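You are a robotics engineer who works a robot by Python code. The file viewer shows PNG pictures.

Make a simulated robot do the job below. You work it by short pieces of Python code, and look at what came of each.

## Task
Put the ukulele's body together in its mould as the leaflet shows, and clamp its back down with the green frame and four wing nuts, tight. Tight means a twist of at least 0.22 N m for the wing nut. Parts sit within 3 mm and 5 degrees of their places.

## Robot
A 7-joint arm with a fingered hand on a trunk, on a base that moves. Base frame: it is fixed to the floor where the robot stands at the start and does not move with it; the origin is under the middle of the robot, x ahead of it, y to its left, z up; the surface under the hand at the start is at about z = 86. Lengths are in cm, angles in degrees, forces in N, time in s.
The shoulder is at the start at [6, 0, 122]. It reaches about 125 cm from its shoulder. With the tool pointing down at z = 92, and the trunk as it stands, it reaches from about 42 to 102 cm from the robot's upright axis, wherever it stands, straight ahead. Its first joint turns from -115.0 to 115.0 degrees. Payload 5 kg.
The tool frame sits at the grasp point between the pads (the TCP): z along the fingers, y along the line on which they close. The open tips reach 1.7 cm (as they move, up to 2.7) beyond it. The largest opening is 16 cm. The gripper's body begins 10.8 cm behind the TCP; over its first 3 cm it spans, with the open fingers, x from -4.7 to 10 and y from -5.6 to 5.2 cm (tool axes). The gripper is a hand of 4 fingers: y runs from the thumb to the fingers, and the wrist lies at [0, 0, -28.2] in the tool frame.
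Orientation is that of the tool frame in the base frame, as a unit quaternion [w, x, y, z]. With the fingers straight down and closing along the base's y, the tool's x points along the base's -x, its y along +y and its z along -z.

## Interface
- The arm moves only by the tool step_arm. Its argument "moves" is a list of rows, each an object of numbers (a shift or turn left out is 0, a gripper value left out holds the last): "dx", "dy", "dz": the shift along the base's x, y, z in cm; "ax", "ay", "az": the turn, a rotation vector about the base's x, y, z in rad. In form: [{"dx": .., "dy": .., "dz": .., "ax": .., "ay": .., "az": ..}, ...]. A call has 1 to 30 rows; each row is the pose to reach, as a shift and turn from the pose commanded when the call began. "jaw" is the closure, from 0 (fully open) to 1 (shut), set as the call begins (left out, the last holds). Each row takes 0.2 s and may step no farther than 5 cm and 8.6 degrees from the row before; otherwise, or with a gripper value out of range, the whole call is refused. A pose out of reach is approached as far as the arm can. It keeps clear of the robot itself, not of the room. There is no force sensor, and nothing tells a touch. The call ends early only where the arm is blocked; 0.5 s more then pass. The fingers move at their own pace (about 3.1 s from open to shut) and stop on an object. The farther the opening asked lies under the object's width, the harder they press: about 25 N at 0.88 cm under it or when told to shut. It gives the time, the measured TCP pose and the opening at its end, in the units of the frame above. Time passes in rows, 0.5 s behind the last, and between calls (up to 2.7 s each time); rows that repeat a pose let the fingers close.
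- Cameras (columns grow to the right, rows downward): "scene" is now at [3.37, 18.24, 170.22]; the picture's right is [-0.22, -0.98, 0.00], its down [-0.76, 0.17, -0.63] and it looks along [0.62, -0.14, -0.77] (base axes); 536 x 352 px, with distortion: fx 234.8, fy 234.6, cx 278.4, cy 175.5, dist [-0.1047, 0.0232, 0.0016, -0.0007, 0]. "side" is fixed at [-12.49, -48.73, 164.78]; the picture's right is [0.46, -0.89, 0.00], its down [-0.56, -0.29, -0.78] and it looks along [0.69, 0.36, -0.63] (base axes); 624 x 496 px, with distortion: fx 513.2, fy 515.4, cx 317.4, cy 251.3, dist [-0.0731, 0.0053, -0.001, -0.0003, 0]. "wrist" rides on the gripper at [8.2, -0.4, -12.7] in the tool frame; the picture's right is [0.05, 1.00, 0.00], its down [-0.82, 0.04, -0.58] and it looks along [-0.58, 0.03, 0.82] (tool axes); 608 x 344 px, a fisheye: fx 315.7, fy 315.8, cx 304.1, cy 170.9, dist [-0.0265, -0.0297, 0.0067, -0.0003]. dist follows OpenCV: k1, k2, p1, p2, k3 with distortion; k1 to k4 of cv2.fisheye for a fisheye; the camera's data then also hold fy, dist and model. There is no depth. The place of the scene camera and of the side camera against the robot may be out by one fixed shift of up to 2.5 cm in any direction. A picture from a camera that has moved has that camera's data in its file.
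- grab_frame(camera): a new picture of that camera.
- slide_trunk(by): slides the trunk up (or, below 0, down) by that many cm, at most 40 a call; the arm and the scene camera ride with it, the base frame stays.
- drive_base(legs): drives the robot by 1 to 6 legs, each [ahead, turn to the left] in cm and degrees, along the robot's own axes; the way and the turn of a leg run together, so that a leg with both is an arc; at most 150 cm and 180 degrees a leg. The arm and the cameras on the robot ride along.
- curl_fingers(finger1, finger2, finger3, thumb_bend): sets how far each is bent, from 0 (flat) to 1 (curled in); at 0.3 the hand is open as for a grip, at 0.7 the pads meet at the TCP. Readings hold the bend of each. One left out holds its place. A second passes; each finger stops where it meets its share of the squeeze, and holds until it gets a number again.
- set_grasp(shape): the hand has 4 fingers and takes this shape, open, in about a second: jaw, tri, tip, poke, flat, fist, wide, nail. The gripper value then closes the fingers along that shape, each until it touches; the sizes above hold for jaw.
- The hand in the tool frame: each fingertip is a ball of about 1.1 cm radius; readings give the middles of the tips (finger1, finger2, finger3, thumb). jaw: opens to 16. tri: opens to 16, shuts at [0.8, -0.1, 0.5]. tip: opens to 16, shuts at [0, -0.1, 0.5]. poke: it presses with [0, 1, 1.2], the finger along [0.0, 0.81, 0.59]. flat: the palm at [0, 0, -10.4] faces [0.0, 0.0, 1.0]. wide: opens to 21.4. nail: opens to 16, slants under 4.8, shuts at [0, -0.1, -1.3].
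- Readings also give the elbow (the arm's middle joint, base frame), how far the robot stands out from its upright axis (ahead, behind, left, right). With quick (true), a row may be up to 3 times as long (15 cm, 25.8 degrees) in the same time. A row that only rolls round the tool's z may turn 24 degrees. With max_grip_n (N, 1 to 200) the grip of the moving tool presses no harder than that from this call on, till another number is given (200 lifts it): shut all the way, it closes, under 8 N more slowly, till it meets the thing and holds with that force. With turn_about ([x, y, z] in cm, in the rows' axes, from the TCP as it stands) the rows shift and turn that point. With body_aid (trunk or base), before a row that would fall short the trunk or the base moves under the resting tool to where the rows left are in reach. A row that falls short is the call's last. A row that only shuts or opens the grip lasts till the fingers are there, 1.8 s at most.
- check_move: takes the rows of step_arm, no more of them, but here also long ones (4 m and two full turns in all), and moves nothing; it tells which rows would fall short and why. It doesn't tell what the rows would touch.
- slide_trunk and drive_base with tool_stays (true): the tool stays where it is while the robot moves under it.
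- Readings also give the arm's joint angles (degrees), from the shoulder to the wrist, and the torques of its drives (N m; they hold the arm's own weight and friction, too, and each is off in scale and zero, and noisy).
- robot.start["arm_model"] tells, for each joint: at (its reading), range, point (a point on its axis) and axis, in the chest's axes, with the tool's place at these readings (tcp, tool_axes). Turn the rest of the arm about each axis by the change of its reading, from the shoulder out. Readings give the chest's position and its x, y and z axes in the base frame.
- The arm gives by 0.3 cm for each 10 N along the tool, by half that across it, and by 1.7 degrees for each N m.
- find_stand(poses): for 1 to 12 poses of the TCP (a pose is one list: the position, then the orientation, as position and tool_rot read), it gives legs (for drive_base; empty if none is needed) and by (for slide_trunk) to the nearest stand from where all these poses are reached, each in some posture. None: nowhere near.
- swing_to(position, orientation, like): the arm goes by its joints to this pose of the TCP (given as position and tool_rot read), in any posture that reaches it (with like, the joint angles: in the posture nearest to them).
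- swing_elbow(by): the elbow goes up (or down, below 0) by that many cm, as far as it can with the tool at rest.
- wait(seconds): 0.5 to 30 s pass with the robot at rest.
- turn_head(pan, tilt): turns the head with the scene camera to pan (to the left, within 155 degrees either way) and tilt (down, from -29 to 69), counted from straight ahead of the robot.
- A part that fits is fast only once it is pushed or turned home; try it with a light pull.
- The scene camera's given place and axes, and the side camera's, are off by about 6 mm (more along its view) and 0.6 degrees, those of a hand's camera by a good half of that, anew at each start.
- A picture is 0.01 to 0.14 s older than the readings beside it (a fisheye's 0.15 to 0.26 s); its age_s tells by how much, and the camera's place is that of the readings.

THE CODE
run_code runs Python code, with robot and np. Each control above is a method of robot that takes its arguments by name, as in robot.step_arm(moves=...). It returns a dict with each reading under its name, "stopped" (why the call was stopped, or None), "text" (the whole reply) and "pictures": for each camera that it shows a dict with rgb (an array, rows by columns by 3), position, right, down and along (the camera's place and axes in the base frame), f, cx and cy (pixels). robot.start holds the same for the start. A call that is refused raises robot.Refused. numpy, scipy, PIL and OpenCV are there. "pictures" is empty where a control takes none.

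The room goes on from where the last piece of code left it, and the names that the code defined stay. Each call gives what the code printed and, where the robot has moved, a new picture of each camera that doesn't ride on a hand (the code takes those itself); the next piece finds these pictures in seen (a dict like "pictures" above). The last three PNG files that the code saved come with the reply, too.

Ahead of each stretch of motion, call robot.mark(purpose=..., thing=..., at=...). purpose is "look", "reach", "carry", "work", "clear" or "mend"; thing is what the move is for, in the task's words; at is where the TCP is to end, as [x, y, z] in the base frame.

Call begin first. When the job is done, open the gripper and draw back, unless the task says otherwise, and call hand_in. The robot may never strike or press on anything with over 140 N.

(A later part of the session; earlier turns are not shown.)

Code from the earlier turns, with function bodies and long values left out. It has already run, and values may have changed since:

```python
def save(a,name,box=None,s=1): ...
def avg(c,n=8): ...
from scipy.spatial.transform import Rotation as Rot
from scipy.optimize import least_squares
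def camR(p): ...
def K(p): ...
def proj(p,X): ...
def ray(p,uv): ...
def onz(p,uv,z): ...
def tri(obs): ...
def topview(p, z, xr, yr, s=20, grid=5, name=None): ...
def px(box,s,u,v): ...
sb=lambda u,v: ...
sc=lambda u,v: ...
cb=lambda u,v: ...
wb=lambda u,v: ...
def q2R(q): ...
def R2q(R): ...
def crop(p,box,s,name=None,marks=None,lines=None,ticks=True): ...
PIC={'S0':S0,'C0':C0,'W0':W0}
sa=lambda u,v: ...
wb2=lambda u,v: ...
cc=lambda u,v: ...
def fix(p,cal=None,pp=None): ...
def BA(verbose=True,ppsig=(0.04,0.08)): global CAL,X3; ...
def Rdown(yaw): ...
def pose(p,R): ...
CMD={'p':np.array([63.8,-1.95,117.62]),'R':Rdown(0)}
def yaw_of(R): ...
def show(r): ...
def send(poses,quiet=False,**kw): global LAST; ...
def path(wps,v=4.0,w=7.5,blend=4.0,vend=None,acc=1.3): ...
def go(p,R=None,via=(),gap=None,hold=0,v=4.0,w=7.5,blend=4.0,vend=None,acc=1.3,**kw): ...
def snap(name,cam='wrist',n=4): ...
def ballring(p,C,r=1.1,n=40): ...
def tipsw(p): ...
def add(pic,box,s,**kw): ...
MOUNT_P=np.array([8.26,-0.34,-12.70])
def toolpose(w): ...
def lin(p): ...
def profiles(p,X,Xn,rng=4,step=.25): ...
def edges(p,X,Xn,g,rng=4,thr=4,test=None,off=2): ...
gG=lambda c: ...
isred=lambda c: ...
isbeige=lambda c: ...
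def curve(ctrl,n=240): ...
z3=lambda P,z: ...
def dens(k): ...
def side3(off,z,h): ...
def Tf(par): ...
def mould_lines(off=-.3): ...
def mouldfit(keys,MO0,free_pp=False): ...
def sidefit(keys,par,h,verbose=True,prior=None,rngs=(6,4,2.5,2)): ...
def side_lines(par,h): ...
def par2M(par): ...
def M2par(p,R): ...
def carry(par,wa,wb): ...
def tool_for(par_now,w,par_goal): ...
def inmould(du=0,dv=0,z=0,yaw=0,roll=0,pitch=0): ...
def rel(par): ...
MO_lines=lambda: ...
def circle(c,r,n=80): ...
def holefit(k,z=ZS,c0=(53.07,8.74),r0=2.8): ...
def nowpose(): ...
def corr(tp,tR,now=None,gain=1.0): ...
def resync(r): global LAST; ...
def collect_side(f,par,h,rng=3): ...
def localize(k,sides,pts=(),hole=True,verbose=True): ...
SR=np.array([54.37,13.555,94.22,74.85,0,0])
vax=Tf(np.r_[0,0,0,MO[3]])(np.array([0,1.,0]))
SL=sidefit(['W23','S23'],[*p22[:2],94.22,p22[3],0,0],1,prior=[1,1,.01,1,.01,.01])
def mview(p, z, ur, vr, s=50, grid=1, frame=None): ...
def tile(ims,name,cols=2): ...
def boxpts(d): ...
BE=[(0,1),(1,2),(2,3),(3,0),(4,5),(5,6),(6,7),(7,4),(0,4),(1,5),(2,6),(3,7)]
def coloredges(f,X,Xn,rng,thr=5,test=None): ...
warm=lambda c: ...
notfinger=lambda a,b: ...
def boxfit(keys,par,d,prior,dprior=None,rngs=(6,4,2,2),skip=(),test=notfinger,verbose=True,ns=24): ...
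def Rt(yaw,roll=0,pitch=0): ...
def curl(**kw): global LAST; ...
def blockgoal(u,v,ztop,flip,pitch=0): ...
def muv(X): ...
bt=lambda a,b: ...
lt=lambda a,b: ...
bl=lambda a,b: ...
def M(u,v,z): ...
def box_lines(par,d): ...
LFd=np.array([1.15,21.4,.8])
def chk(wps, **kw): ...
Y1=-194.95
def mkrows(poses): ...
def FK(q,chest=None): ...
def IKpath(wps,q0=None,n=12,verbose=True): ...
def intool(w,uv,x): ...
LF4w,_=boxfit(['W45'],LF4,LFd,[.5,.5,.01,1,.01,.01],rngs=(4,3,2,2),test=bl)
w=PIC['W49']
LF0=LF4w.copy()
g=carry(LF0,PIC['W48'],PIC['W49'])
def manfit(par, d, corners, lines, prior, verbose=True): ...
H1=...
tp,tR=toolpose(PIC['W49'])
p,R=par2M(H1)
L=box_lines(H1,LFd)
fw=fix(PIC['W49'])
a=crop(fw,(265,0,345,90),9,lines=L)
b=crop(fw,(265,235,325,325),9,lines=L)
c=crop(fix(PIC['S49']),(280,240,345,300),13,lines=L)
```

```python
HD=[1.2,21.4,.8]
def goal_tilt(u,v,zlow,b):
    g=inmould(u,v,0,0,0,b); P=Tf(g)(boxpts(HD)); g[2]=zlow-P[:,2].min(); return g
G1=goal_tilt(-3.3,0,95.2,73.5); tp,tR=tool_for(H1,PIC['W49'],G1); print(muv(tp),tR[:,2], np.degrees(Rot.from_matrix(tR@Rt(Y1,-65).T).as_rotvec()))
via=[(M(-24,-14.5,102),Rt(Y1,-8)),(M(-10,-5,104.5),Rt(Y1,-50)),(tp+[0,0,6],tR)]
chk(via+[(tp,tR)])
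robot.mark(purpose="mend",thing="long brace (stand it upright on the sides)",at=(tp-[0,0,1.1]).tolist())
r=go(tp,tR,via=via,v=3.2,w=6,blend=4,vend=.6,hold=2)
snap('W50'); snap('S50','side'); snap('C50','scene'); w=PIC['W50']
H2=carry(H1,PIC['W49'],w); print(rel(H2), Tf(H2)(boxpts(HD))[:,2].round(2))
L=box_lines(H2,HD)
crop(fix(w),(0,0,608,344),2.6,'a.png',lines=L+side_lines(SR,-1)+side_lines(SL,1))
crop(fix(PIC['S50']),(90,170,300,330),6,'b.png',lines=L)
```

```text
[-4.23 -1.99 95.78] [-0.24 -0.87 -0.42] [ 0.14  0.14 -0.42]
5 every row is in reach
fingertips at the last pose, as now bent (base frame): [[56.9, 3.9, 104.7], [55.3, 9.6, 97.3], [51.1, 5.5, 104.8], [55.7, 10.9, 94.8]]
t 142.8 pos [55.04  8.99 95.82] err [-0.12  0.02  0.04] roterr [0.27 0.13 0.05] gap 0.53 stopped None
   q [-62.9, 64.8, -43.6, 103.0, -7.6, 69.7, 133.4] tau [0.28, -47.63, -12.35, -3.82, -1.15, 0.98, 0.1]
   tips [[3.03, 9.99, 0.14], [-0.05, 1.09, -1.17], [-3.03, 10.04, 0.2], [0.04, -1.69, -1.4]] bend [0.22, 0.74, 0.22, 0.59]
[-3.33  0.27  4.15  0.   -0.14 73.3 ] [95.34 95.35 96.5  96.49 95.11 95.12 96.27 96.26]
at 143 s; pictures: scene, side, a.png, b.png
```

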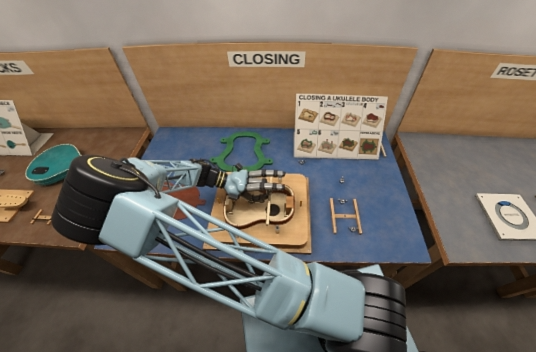

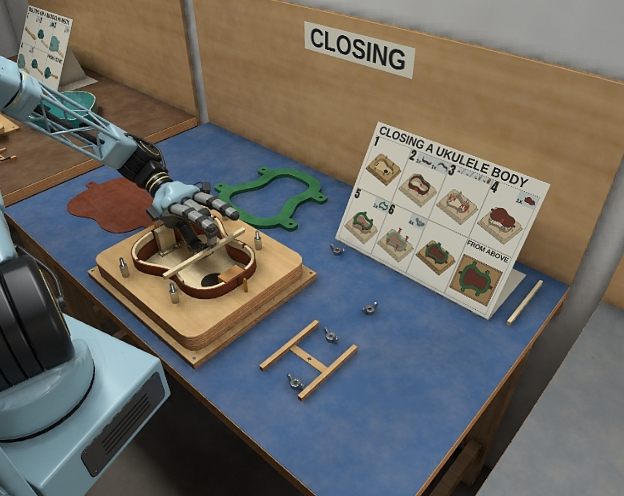

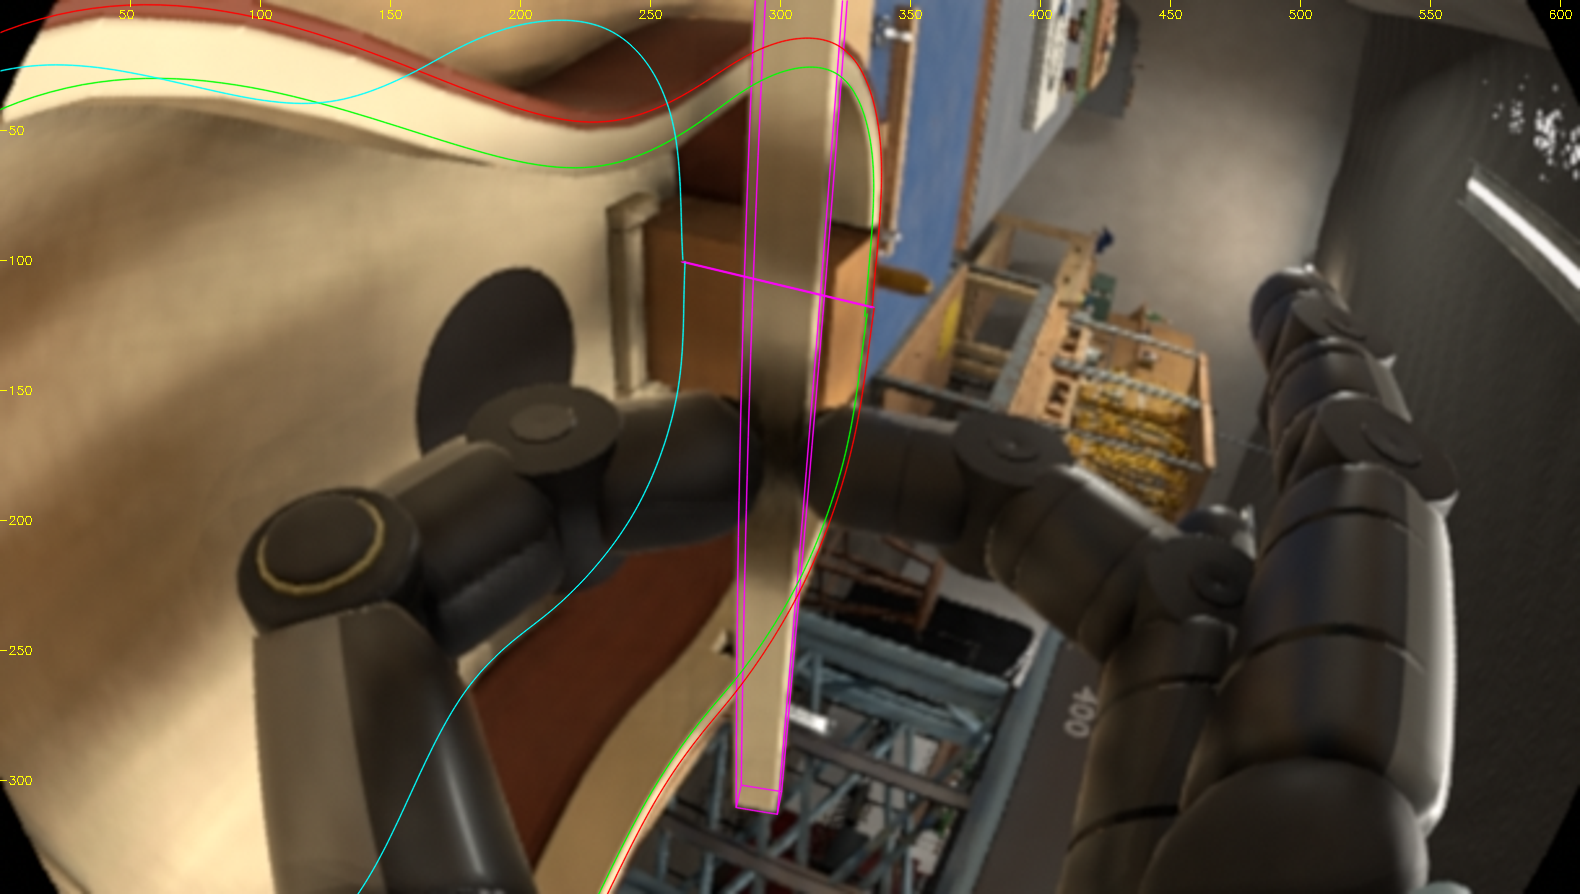

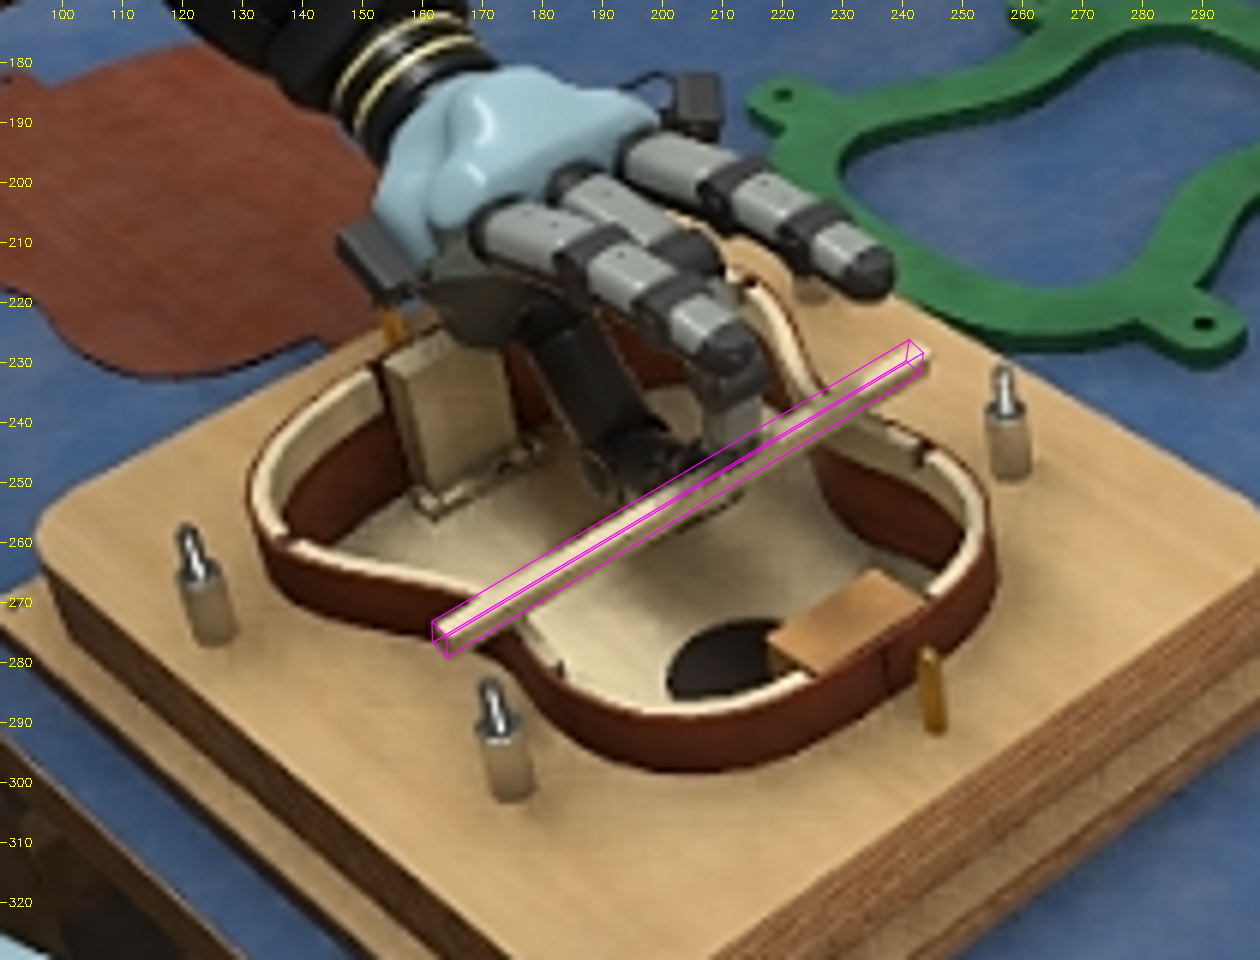

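```python
r=go(CMD['p']+[0,0,-1.12],None,v=.5,hold=2)
snap('W51'); snap('S51','side'); w=PIC['W51']
H3=carry(H1,PIC['W49'],w); print(rel(H3), Tf(H3)(boxpts(HD))[:,2].round(2))
L=box_lines(H3,HD)
a=crop(fix(w),(230,0,380,344),3.5,lines=L); b=crop(fix(PIC['W50']),(230,0,380,344),3.5,lines=box_lines(H2,HD))
tile([a,b],'a.png',cols=2)
crop(fix(PIC['S51']),(140,200,270,300),10,'b.png')
```

```text
t 143.9 pos [55.28  8.97 94.91] err [ 0.12 -0.    0.25] roterr [ 0.09 -0.04  0.17] gap 0.59 stopped None
   q [-62.6, 65.7, -43.2, 102.5, -7.2, 69.4, 133.7] tau [0.36, -45.95, -10.14, -4.23, -0.24, -0.24, -0.09]
   tips [[3.03, 9.99, 0.14], [0.03, 1.3, -1.21], [-3.07, 10.0, 0.18], [0.1, -1.51, -1.51]] bend [0.22, 0.73, 0.23, 0.87]
[-3.24  0.19  3.38  0.35  0.3  73.4 ] [94.59 94.56 95.71 95.74 94.36 94.33 95.48 95.51]
at 144 s; pictures: scene, side, a.png, b.png
```

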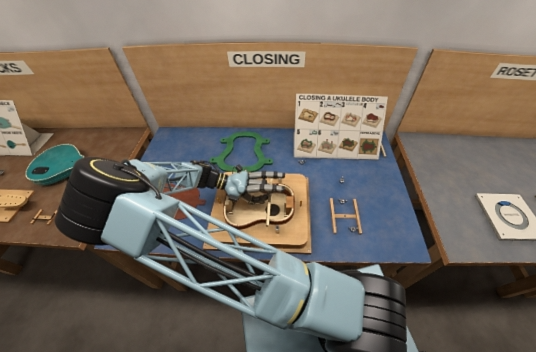

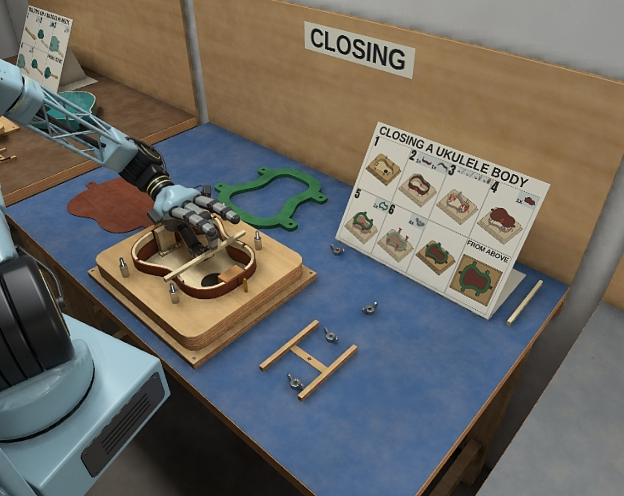

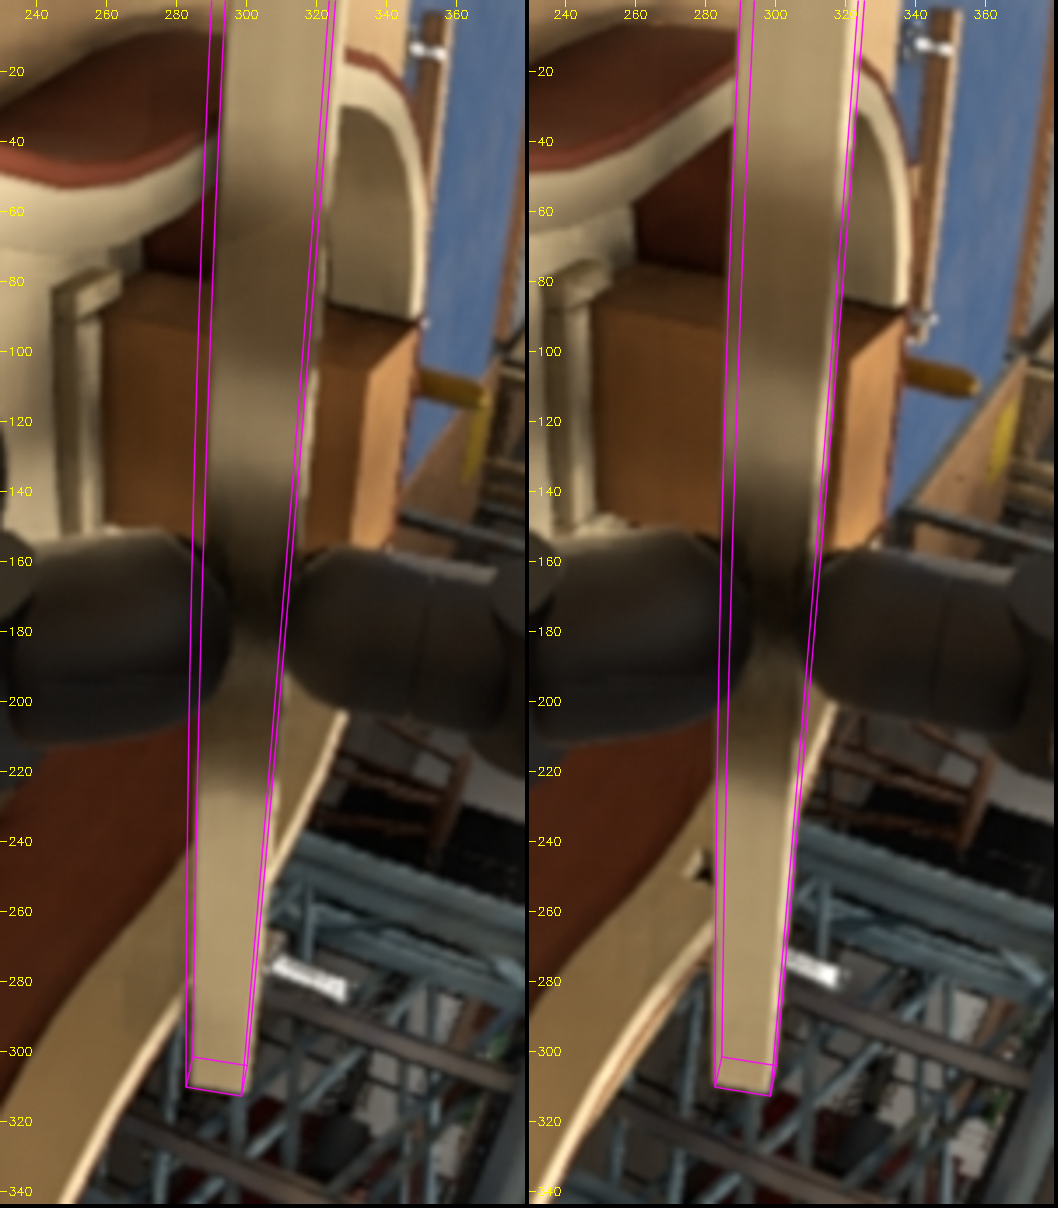

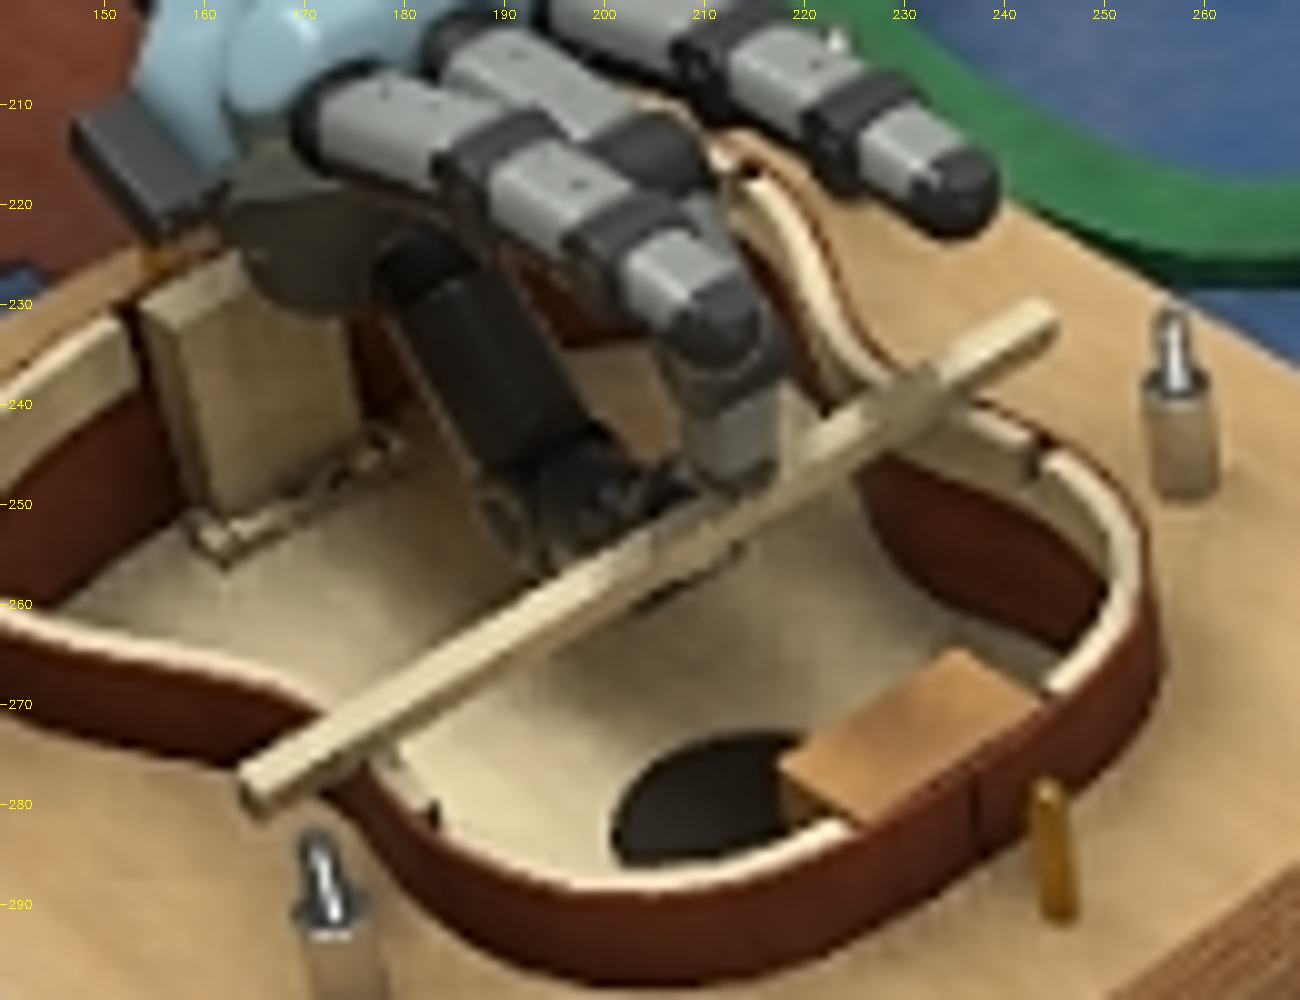

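```python
robot.mark(purpose="clear",thing="long brace",at=M(-3.3,0,100).tolist())
r=send([(CMD['p']+[0,0,.1],CMD['R'])]*4,jaw=1-3.2/16,max_grip_n=15)
snap('W52'); snap('S52','side'); w=PIC['W52']
crop(fix(w),(150,0,450,344),3.5,'a.png')
crop(fix(PIC['S52']),(140,200,270,300),10,'b.png')
```

```text
t 145.2 pos [55.2   8.98 94.8 ] err [0.04 0.01 0.04] roterr [0.19 0.04 0.1 ] gap 2.72 stopped None
   q [-62.6, 65.7, -43.2, 102.5, -7.1, 69.3, 133.6] tau [1.2, -47.93, -12.38, -4.11, -1.23, 1.0, 0.06]
   tips [[2.96, 11.64, -0.76], [-0.01, 2.79, -1.03], [-3.06, 11.83, -1.0], [-0.03, -2.76, -1.35]] bend [0.08, 0.67, 0.07, 0.52]
at 145 s; pictures: scene, side, a.png, b.png
```

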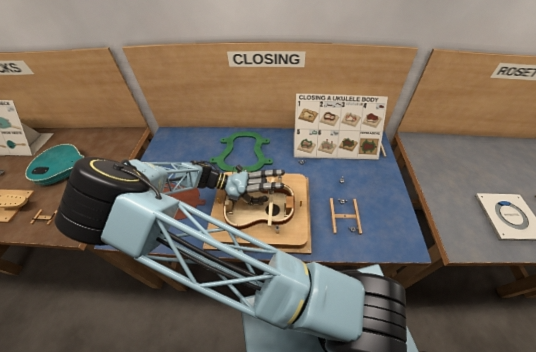

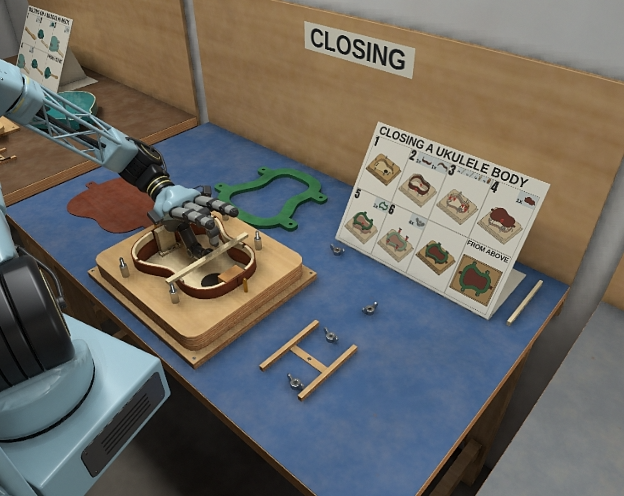

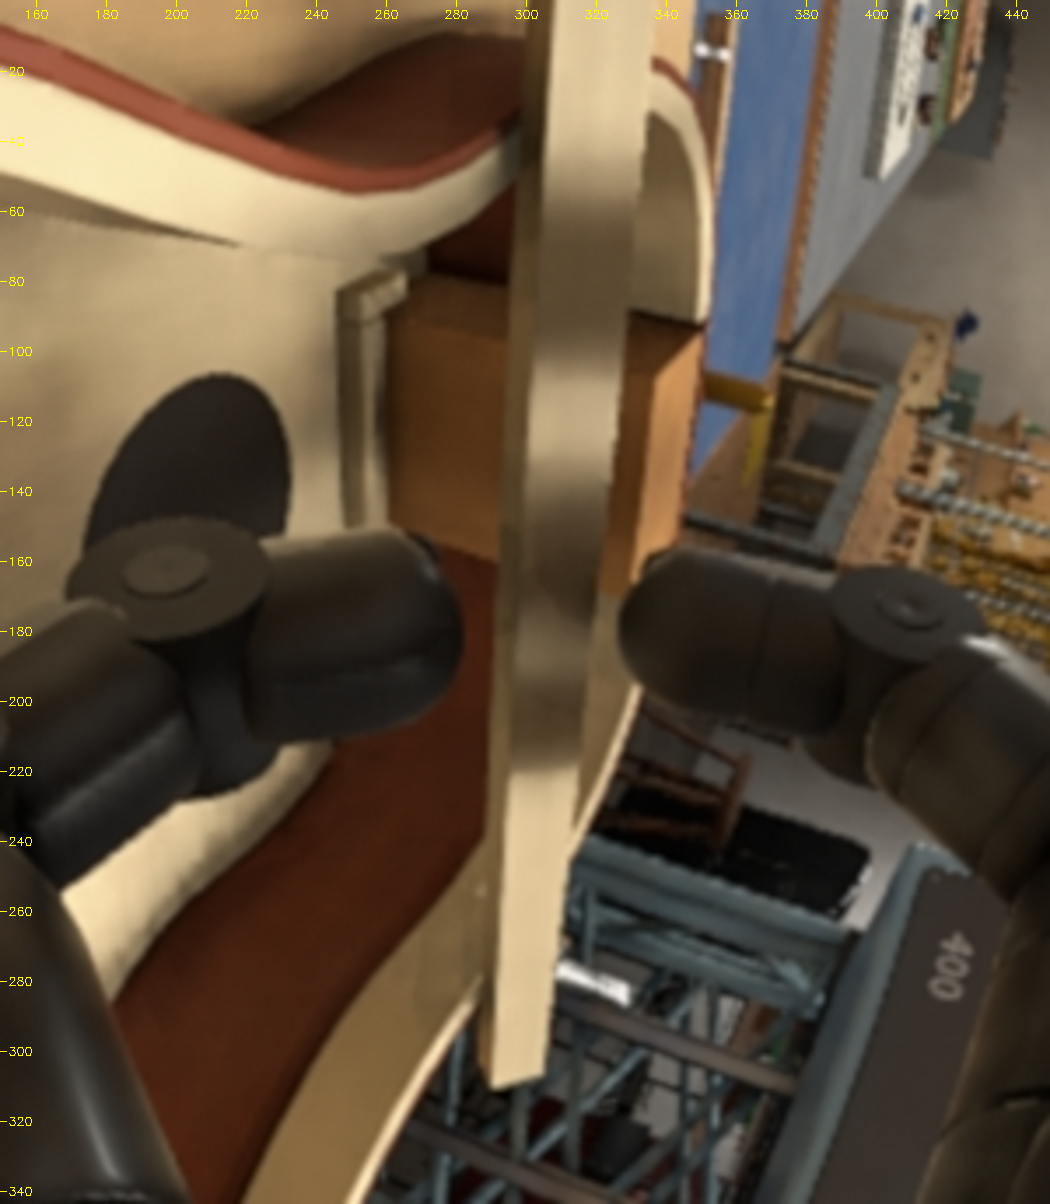

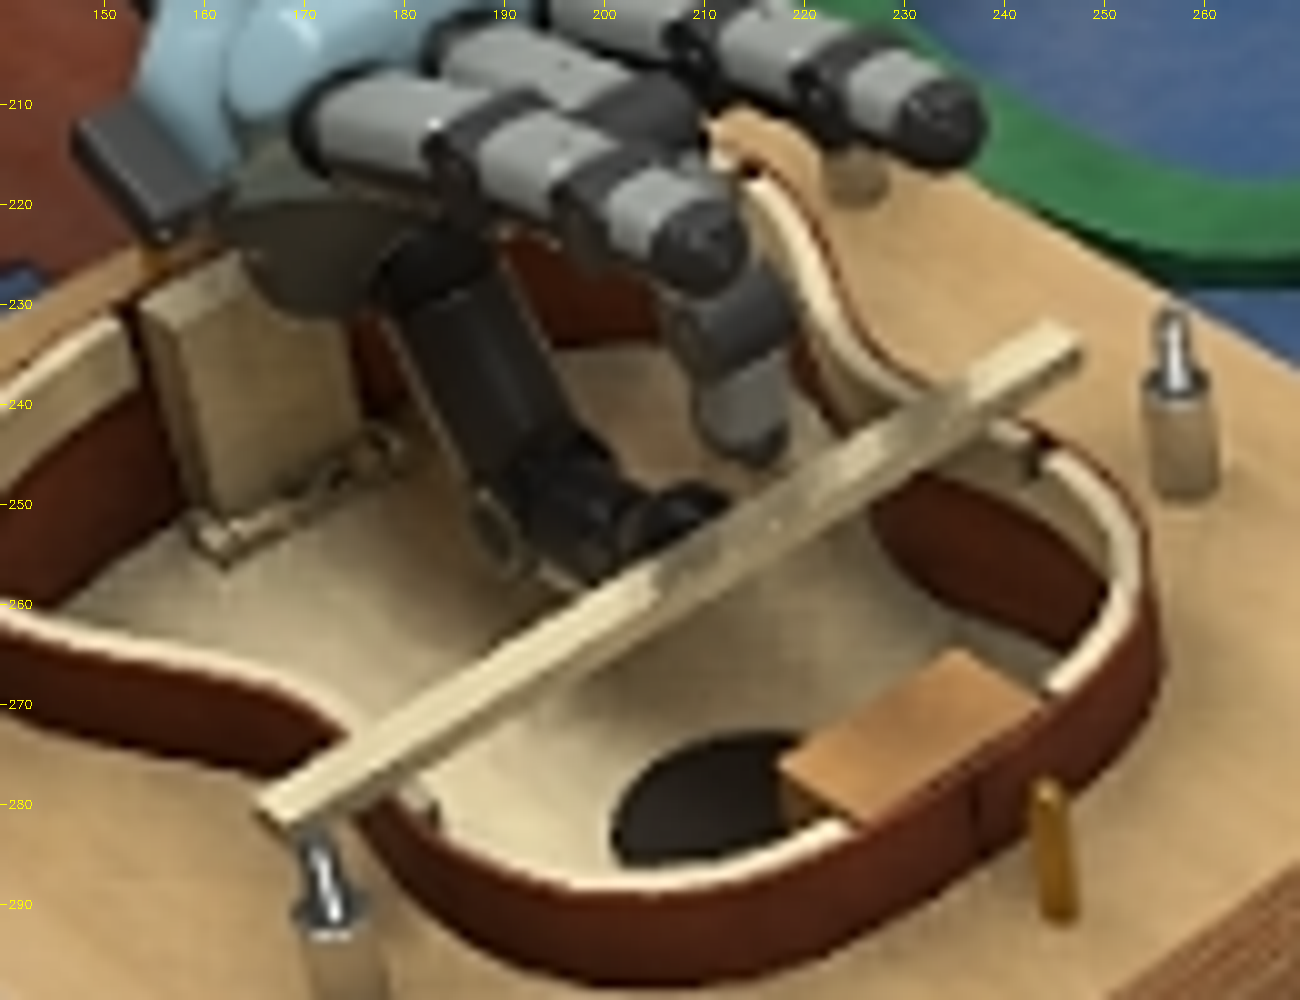

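```python
robot.mark(purpose="mend",thing="long brace (fell flat on the sides)",at=M(-4.3,0,94).tolist())
p0=CMD['p']-2.2*CMD['R'][:,2]
r=go(M(-3.5,0,100),Rt(Y1,-2),via=[(p0,None),(p0+[0,0,3.5],Rt(Y1,-50))],v=3,w=7.5,blend=1.5)
r=robot.set_grasp(shape='jaw'); LAST=r
r=go(M(-4.3,0,98.6),Rt(Y1,-2),gap=3.0,v=.3,hold=5)
snap('W53'); snap('S53','side'); w=PIC['W53']
crop(fix(w),(0,0,608,344),2.6,'a.png',lines=side_lines(SR,-1)+side_lines(SL,1))
crop(fix(PIC['S53']),(140,200,270,300),10,'b.png')
```

```text
t 148.1 pos [ 53.43  10.18 100.09] err [ 0.01 -0.01  0.09] roterr [ 0.02 -0.15  0.12] gap 3.26 stopped None
   q [-37.6, 24.8, -28.3, 129.1, 19.2, 30.9, 99.9] tau [0.04, -31.95, -2.78, -9.37, 0.09, -0.01, -0.02]
   tips [[2.98, 12.48, -1.45], [-0.01, 2.79, -1.03], [-2.98, 12.55, -1.58], [0.0, -2.91, -1.42]] bend [0.01, 0.67, 0.01, 0.52]
t 151.7 pos [53.14  9.55 98.59] err [-0.08  0.13 -0.01] roterr [ 0.02 -0.15  0.12] gap 3.48 stopped None
   q [-35.8, 26.1, -27.1, 129.8, 20.5, 29.0, 97.9] tau [1.24, -32.75, -3.52, -8.93, -0.03, -0.03, 0.08]
   tips [[2.99, 2.52, 0.58], [0.07, 2.5, 0.61], [-3.06, 2.47, 0.57], [0.0, -3.18, 0.39]] bend [0.63, 0.63, 0.63, 0.6]
at 152 s; pictures: scene, side, a.png, b.png
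```

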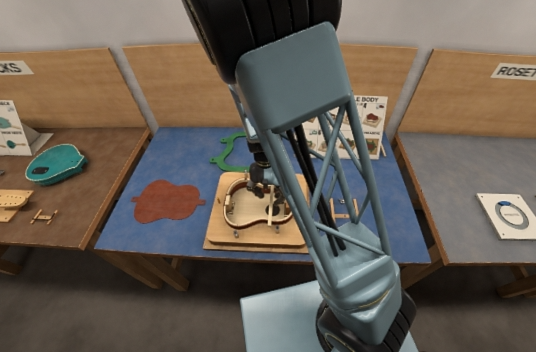

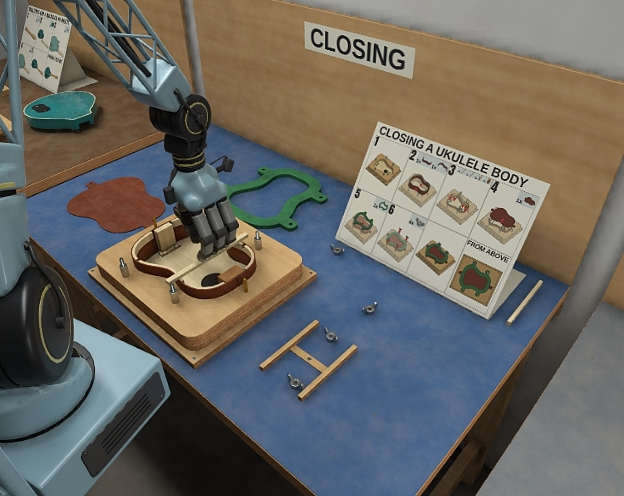

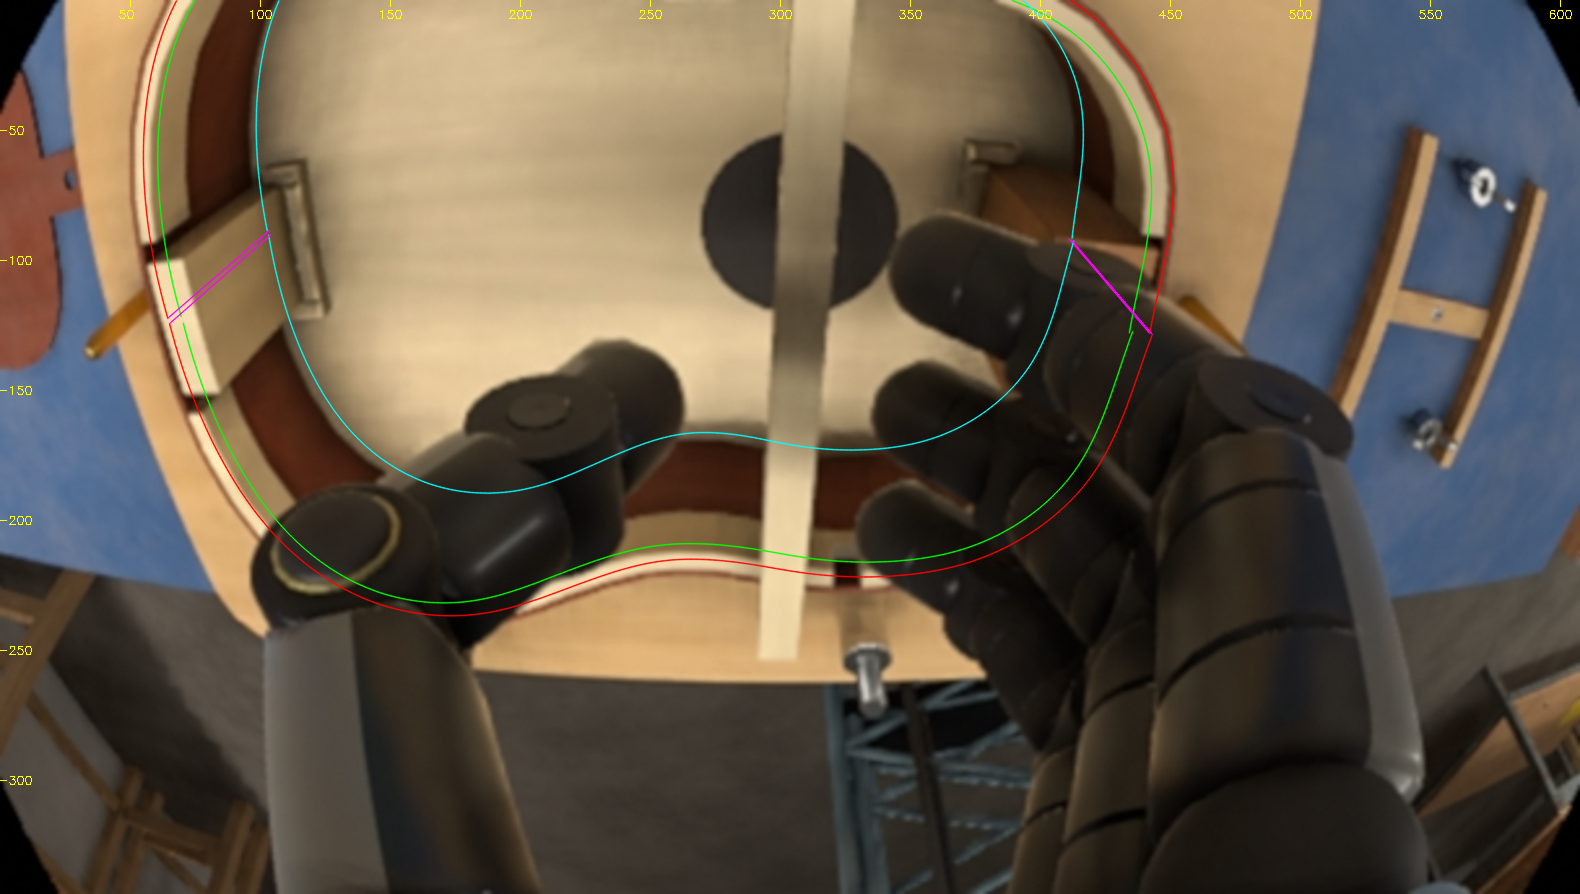

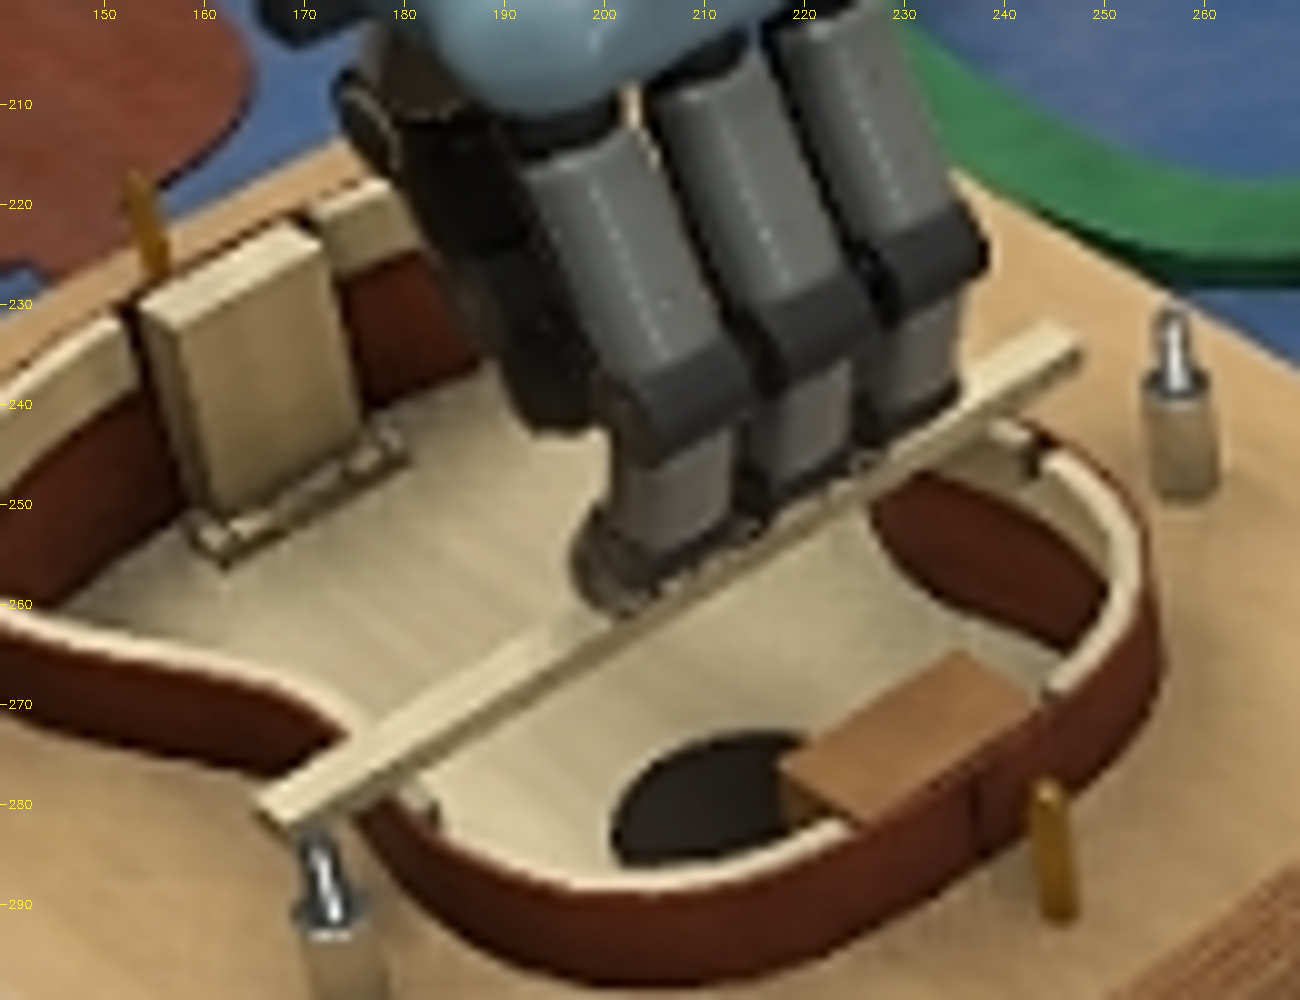

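```python
print(X3['hole'], muv(X3['hole']), rel(SR), rel(SL))
localize('W53',[(SR,-1),(SL,1)]); w=PIC['W53']; print(toolpose(w)[0],w['tcp'],FK(LAST['joint angles'])[0],CMD['p'])
g=inmould(-4.4,0,95.0,0,0,0)
B1,d1=boxfit(['W53','S53'],g,HD,[.5,.5,.03,1,.01,.01],dprior=[.05,.001,.001],rngs=(4,3,2,2),test=lambda a,b:(a.max(-1)>40)&(b.max(-1)>40),ns=40); print(rel(B1))
crop(fix(w),(200,0,420,280),5,'a.png',lines=side_lines(SR,-1)[:2]+side_lines(SL,1)[:2]+box_lines(B1,HD)+[(circle(X3['hole'],2.97),(0,255,255))])
crop(fix(PIC['S53']),(140,200,270,300),10,'b.png',lines=box_lines(B1,HD))
```

```text
[53.07  8.81 87.71] [-4.93 -0.02 87.71] [-0.01 -0.05  2.45 -0.2   0.    0.  ] [-0.07  0.03  2.5   0.12  0.    0.  ]
pp W53 [-0.02 -0.   -0.12 -0.56 -0.39  0.04] 466 0.3867386148573682
[53.08  9.75 98.69] [53.14  9.55 98.59] [53.18  9.39 98.63] [53.22  9.42 98.6 ]
['W53', 'S53'] [53.026, 9.105, 95.045, 75.059, -0.001, -0.0, 1.072, 21.4, 0.8] [('W53', 2, 3, 30, 0.0), ('W53', 3, 0, 40, 0.0), ('S53', 0, 1, 26, 0.2), ('S53', 1, 2, 34, 0.4), ('S53', 2, 3, 31, -0.1), ('S53', 3, 0, 40, 0.3), ('S53', 6, 7, 37, -0.1), ('S53', 7, 4, 21, 0.4), ('S53', 0, 4, 29, 0.6), ('S53', 2, 6, 28, 0.3), ('S53', 3, 7, 17, -0.5)]
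[-4.65  0.1   3.28  0.01 -0.   -0.  ]
at 152 s; pictures: a.png, b.png
```

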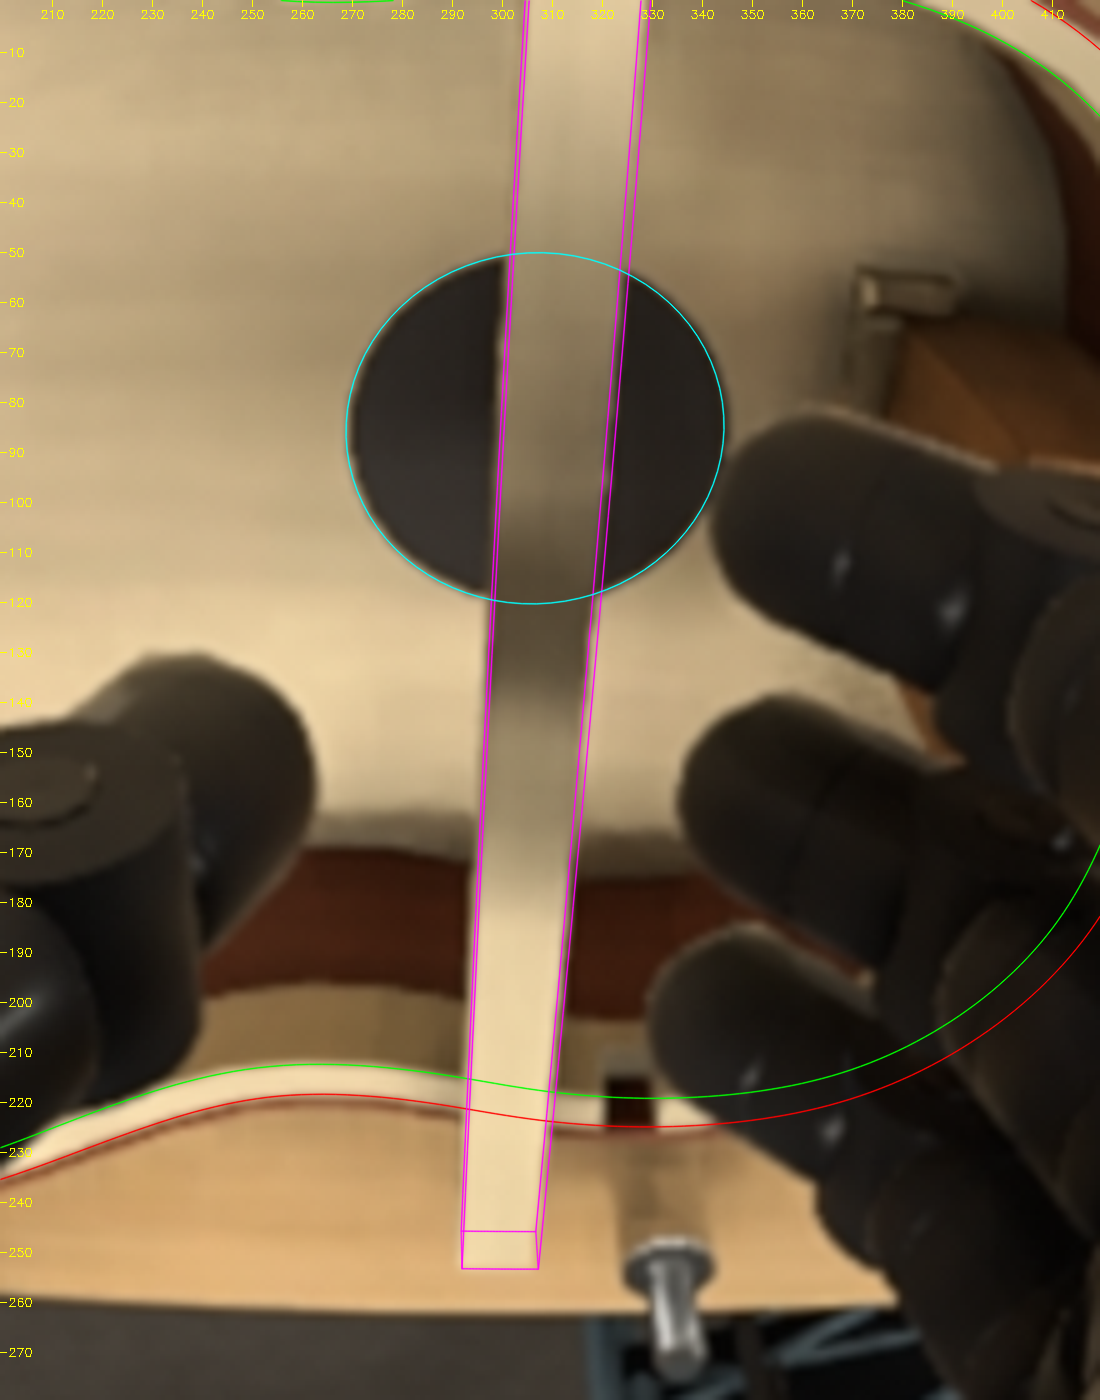

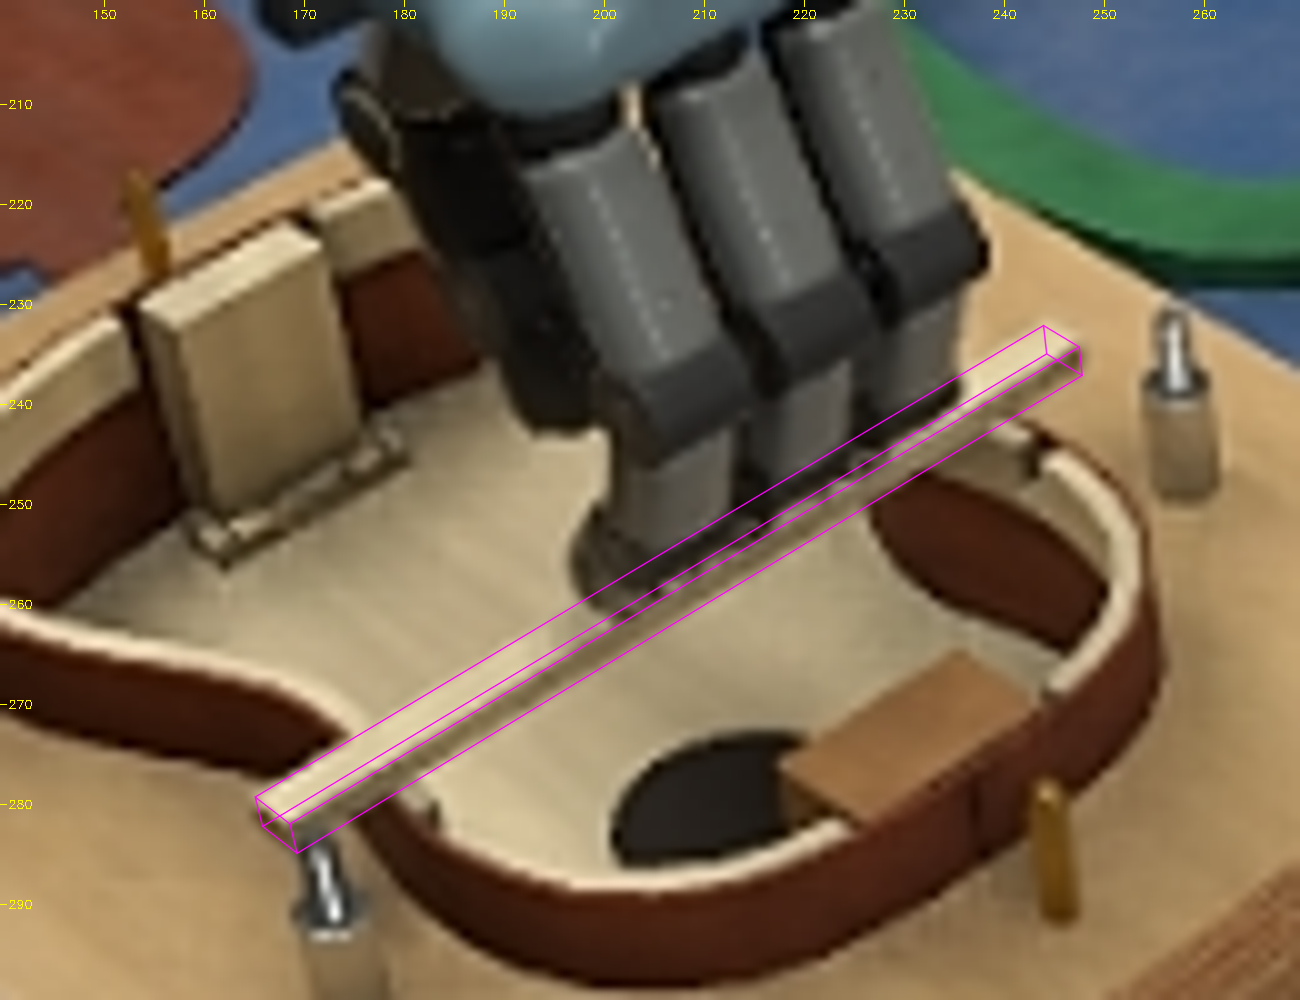

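```python
def toolposeL(w):
    p,R=toolpose(w); pp=w.get('pp')
    if pp is None: return p,R
    D=Rot.from_rotvec(np.radians(pp[3:])).as_matrix()
    return w['position']+pp[:3]-D@R@MOUNT_P, D@R
w=PIC['W53']; tp,tR=toolposeL(w); print(muv(tp),muv(CMD['p']),np.degrees(Rot.from_matrix(tR@CMD['R'].T).as_rotvec()))
T=tp+w['tips']@tR.T; print(np.array([muv(t) for t in T]))
fw=fix(w); crop(fw,(200,60,420,240),7,'a.png',lines=[(ballring(fw,T[i],r),(0,255,0)) for i,r in enumerate((1.05,1.05,1.05,1.25))])
print(LAST['finger_gap'])
```

```text
[-4.13  0.12 98.5 ] [-4.3  0.  98.6] [-0.43 -0.37  0.12]
[[-6.66 -2.88 98.05]
 [-6.65  0.04 97.99]
 [-6.62  3.17 98.01]
 [-0.96  0.12 97.98]]
3.48
at 152 s; pictures: a.png
```

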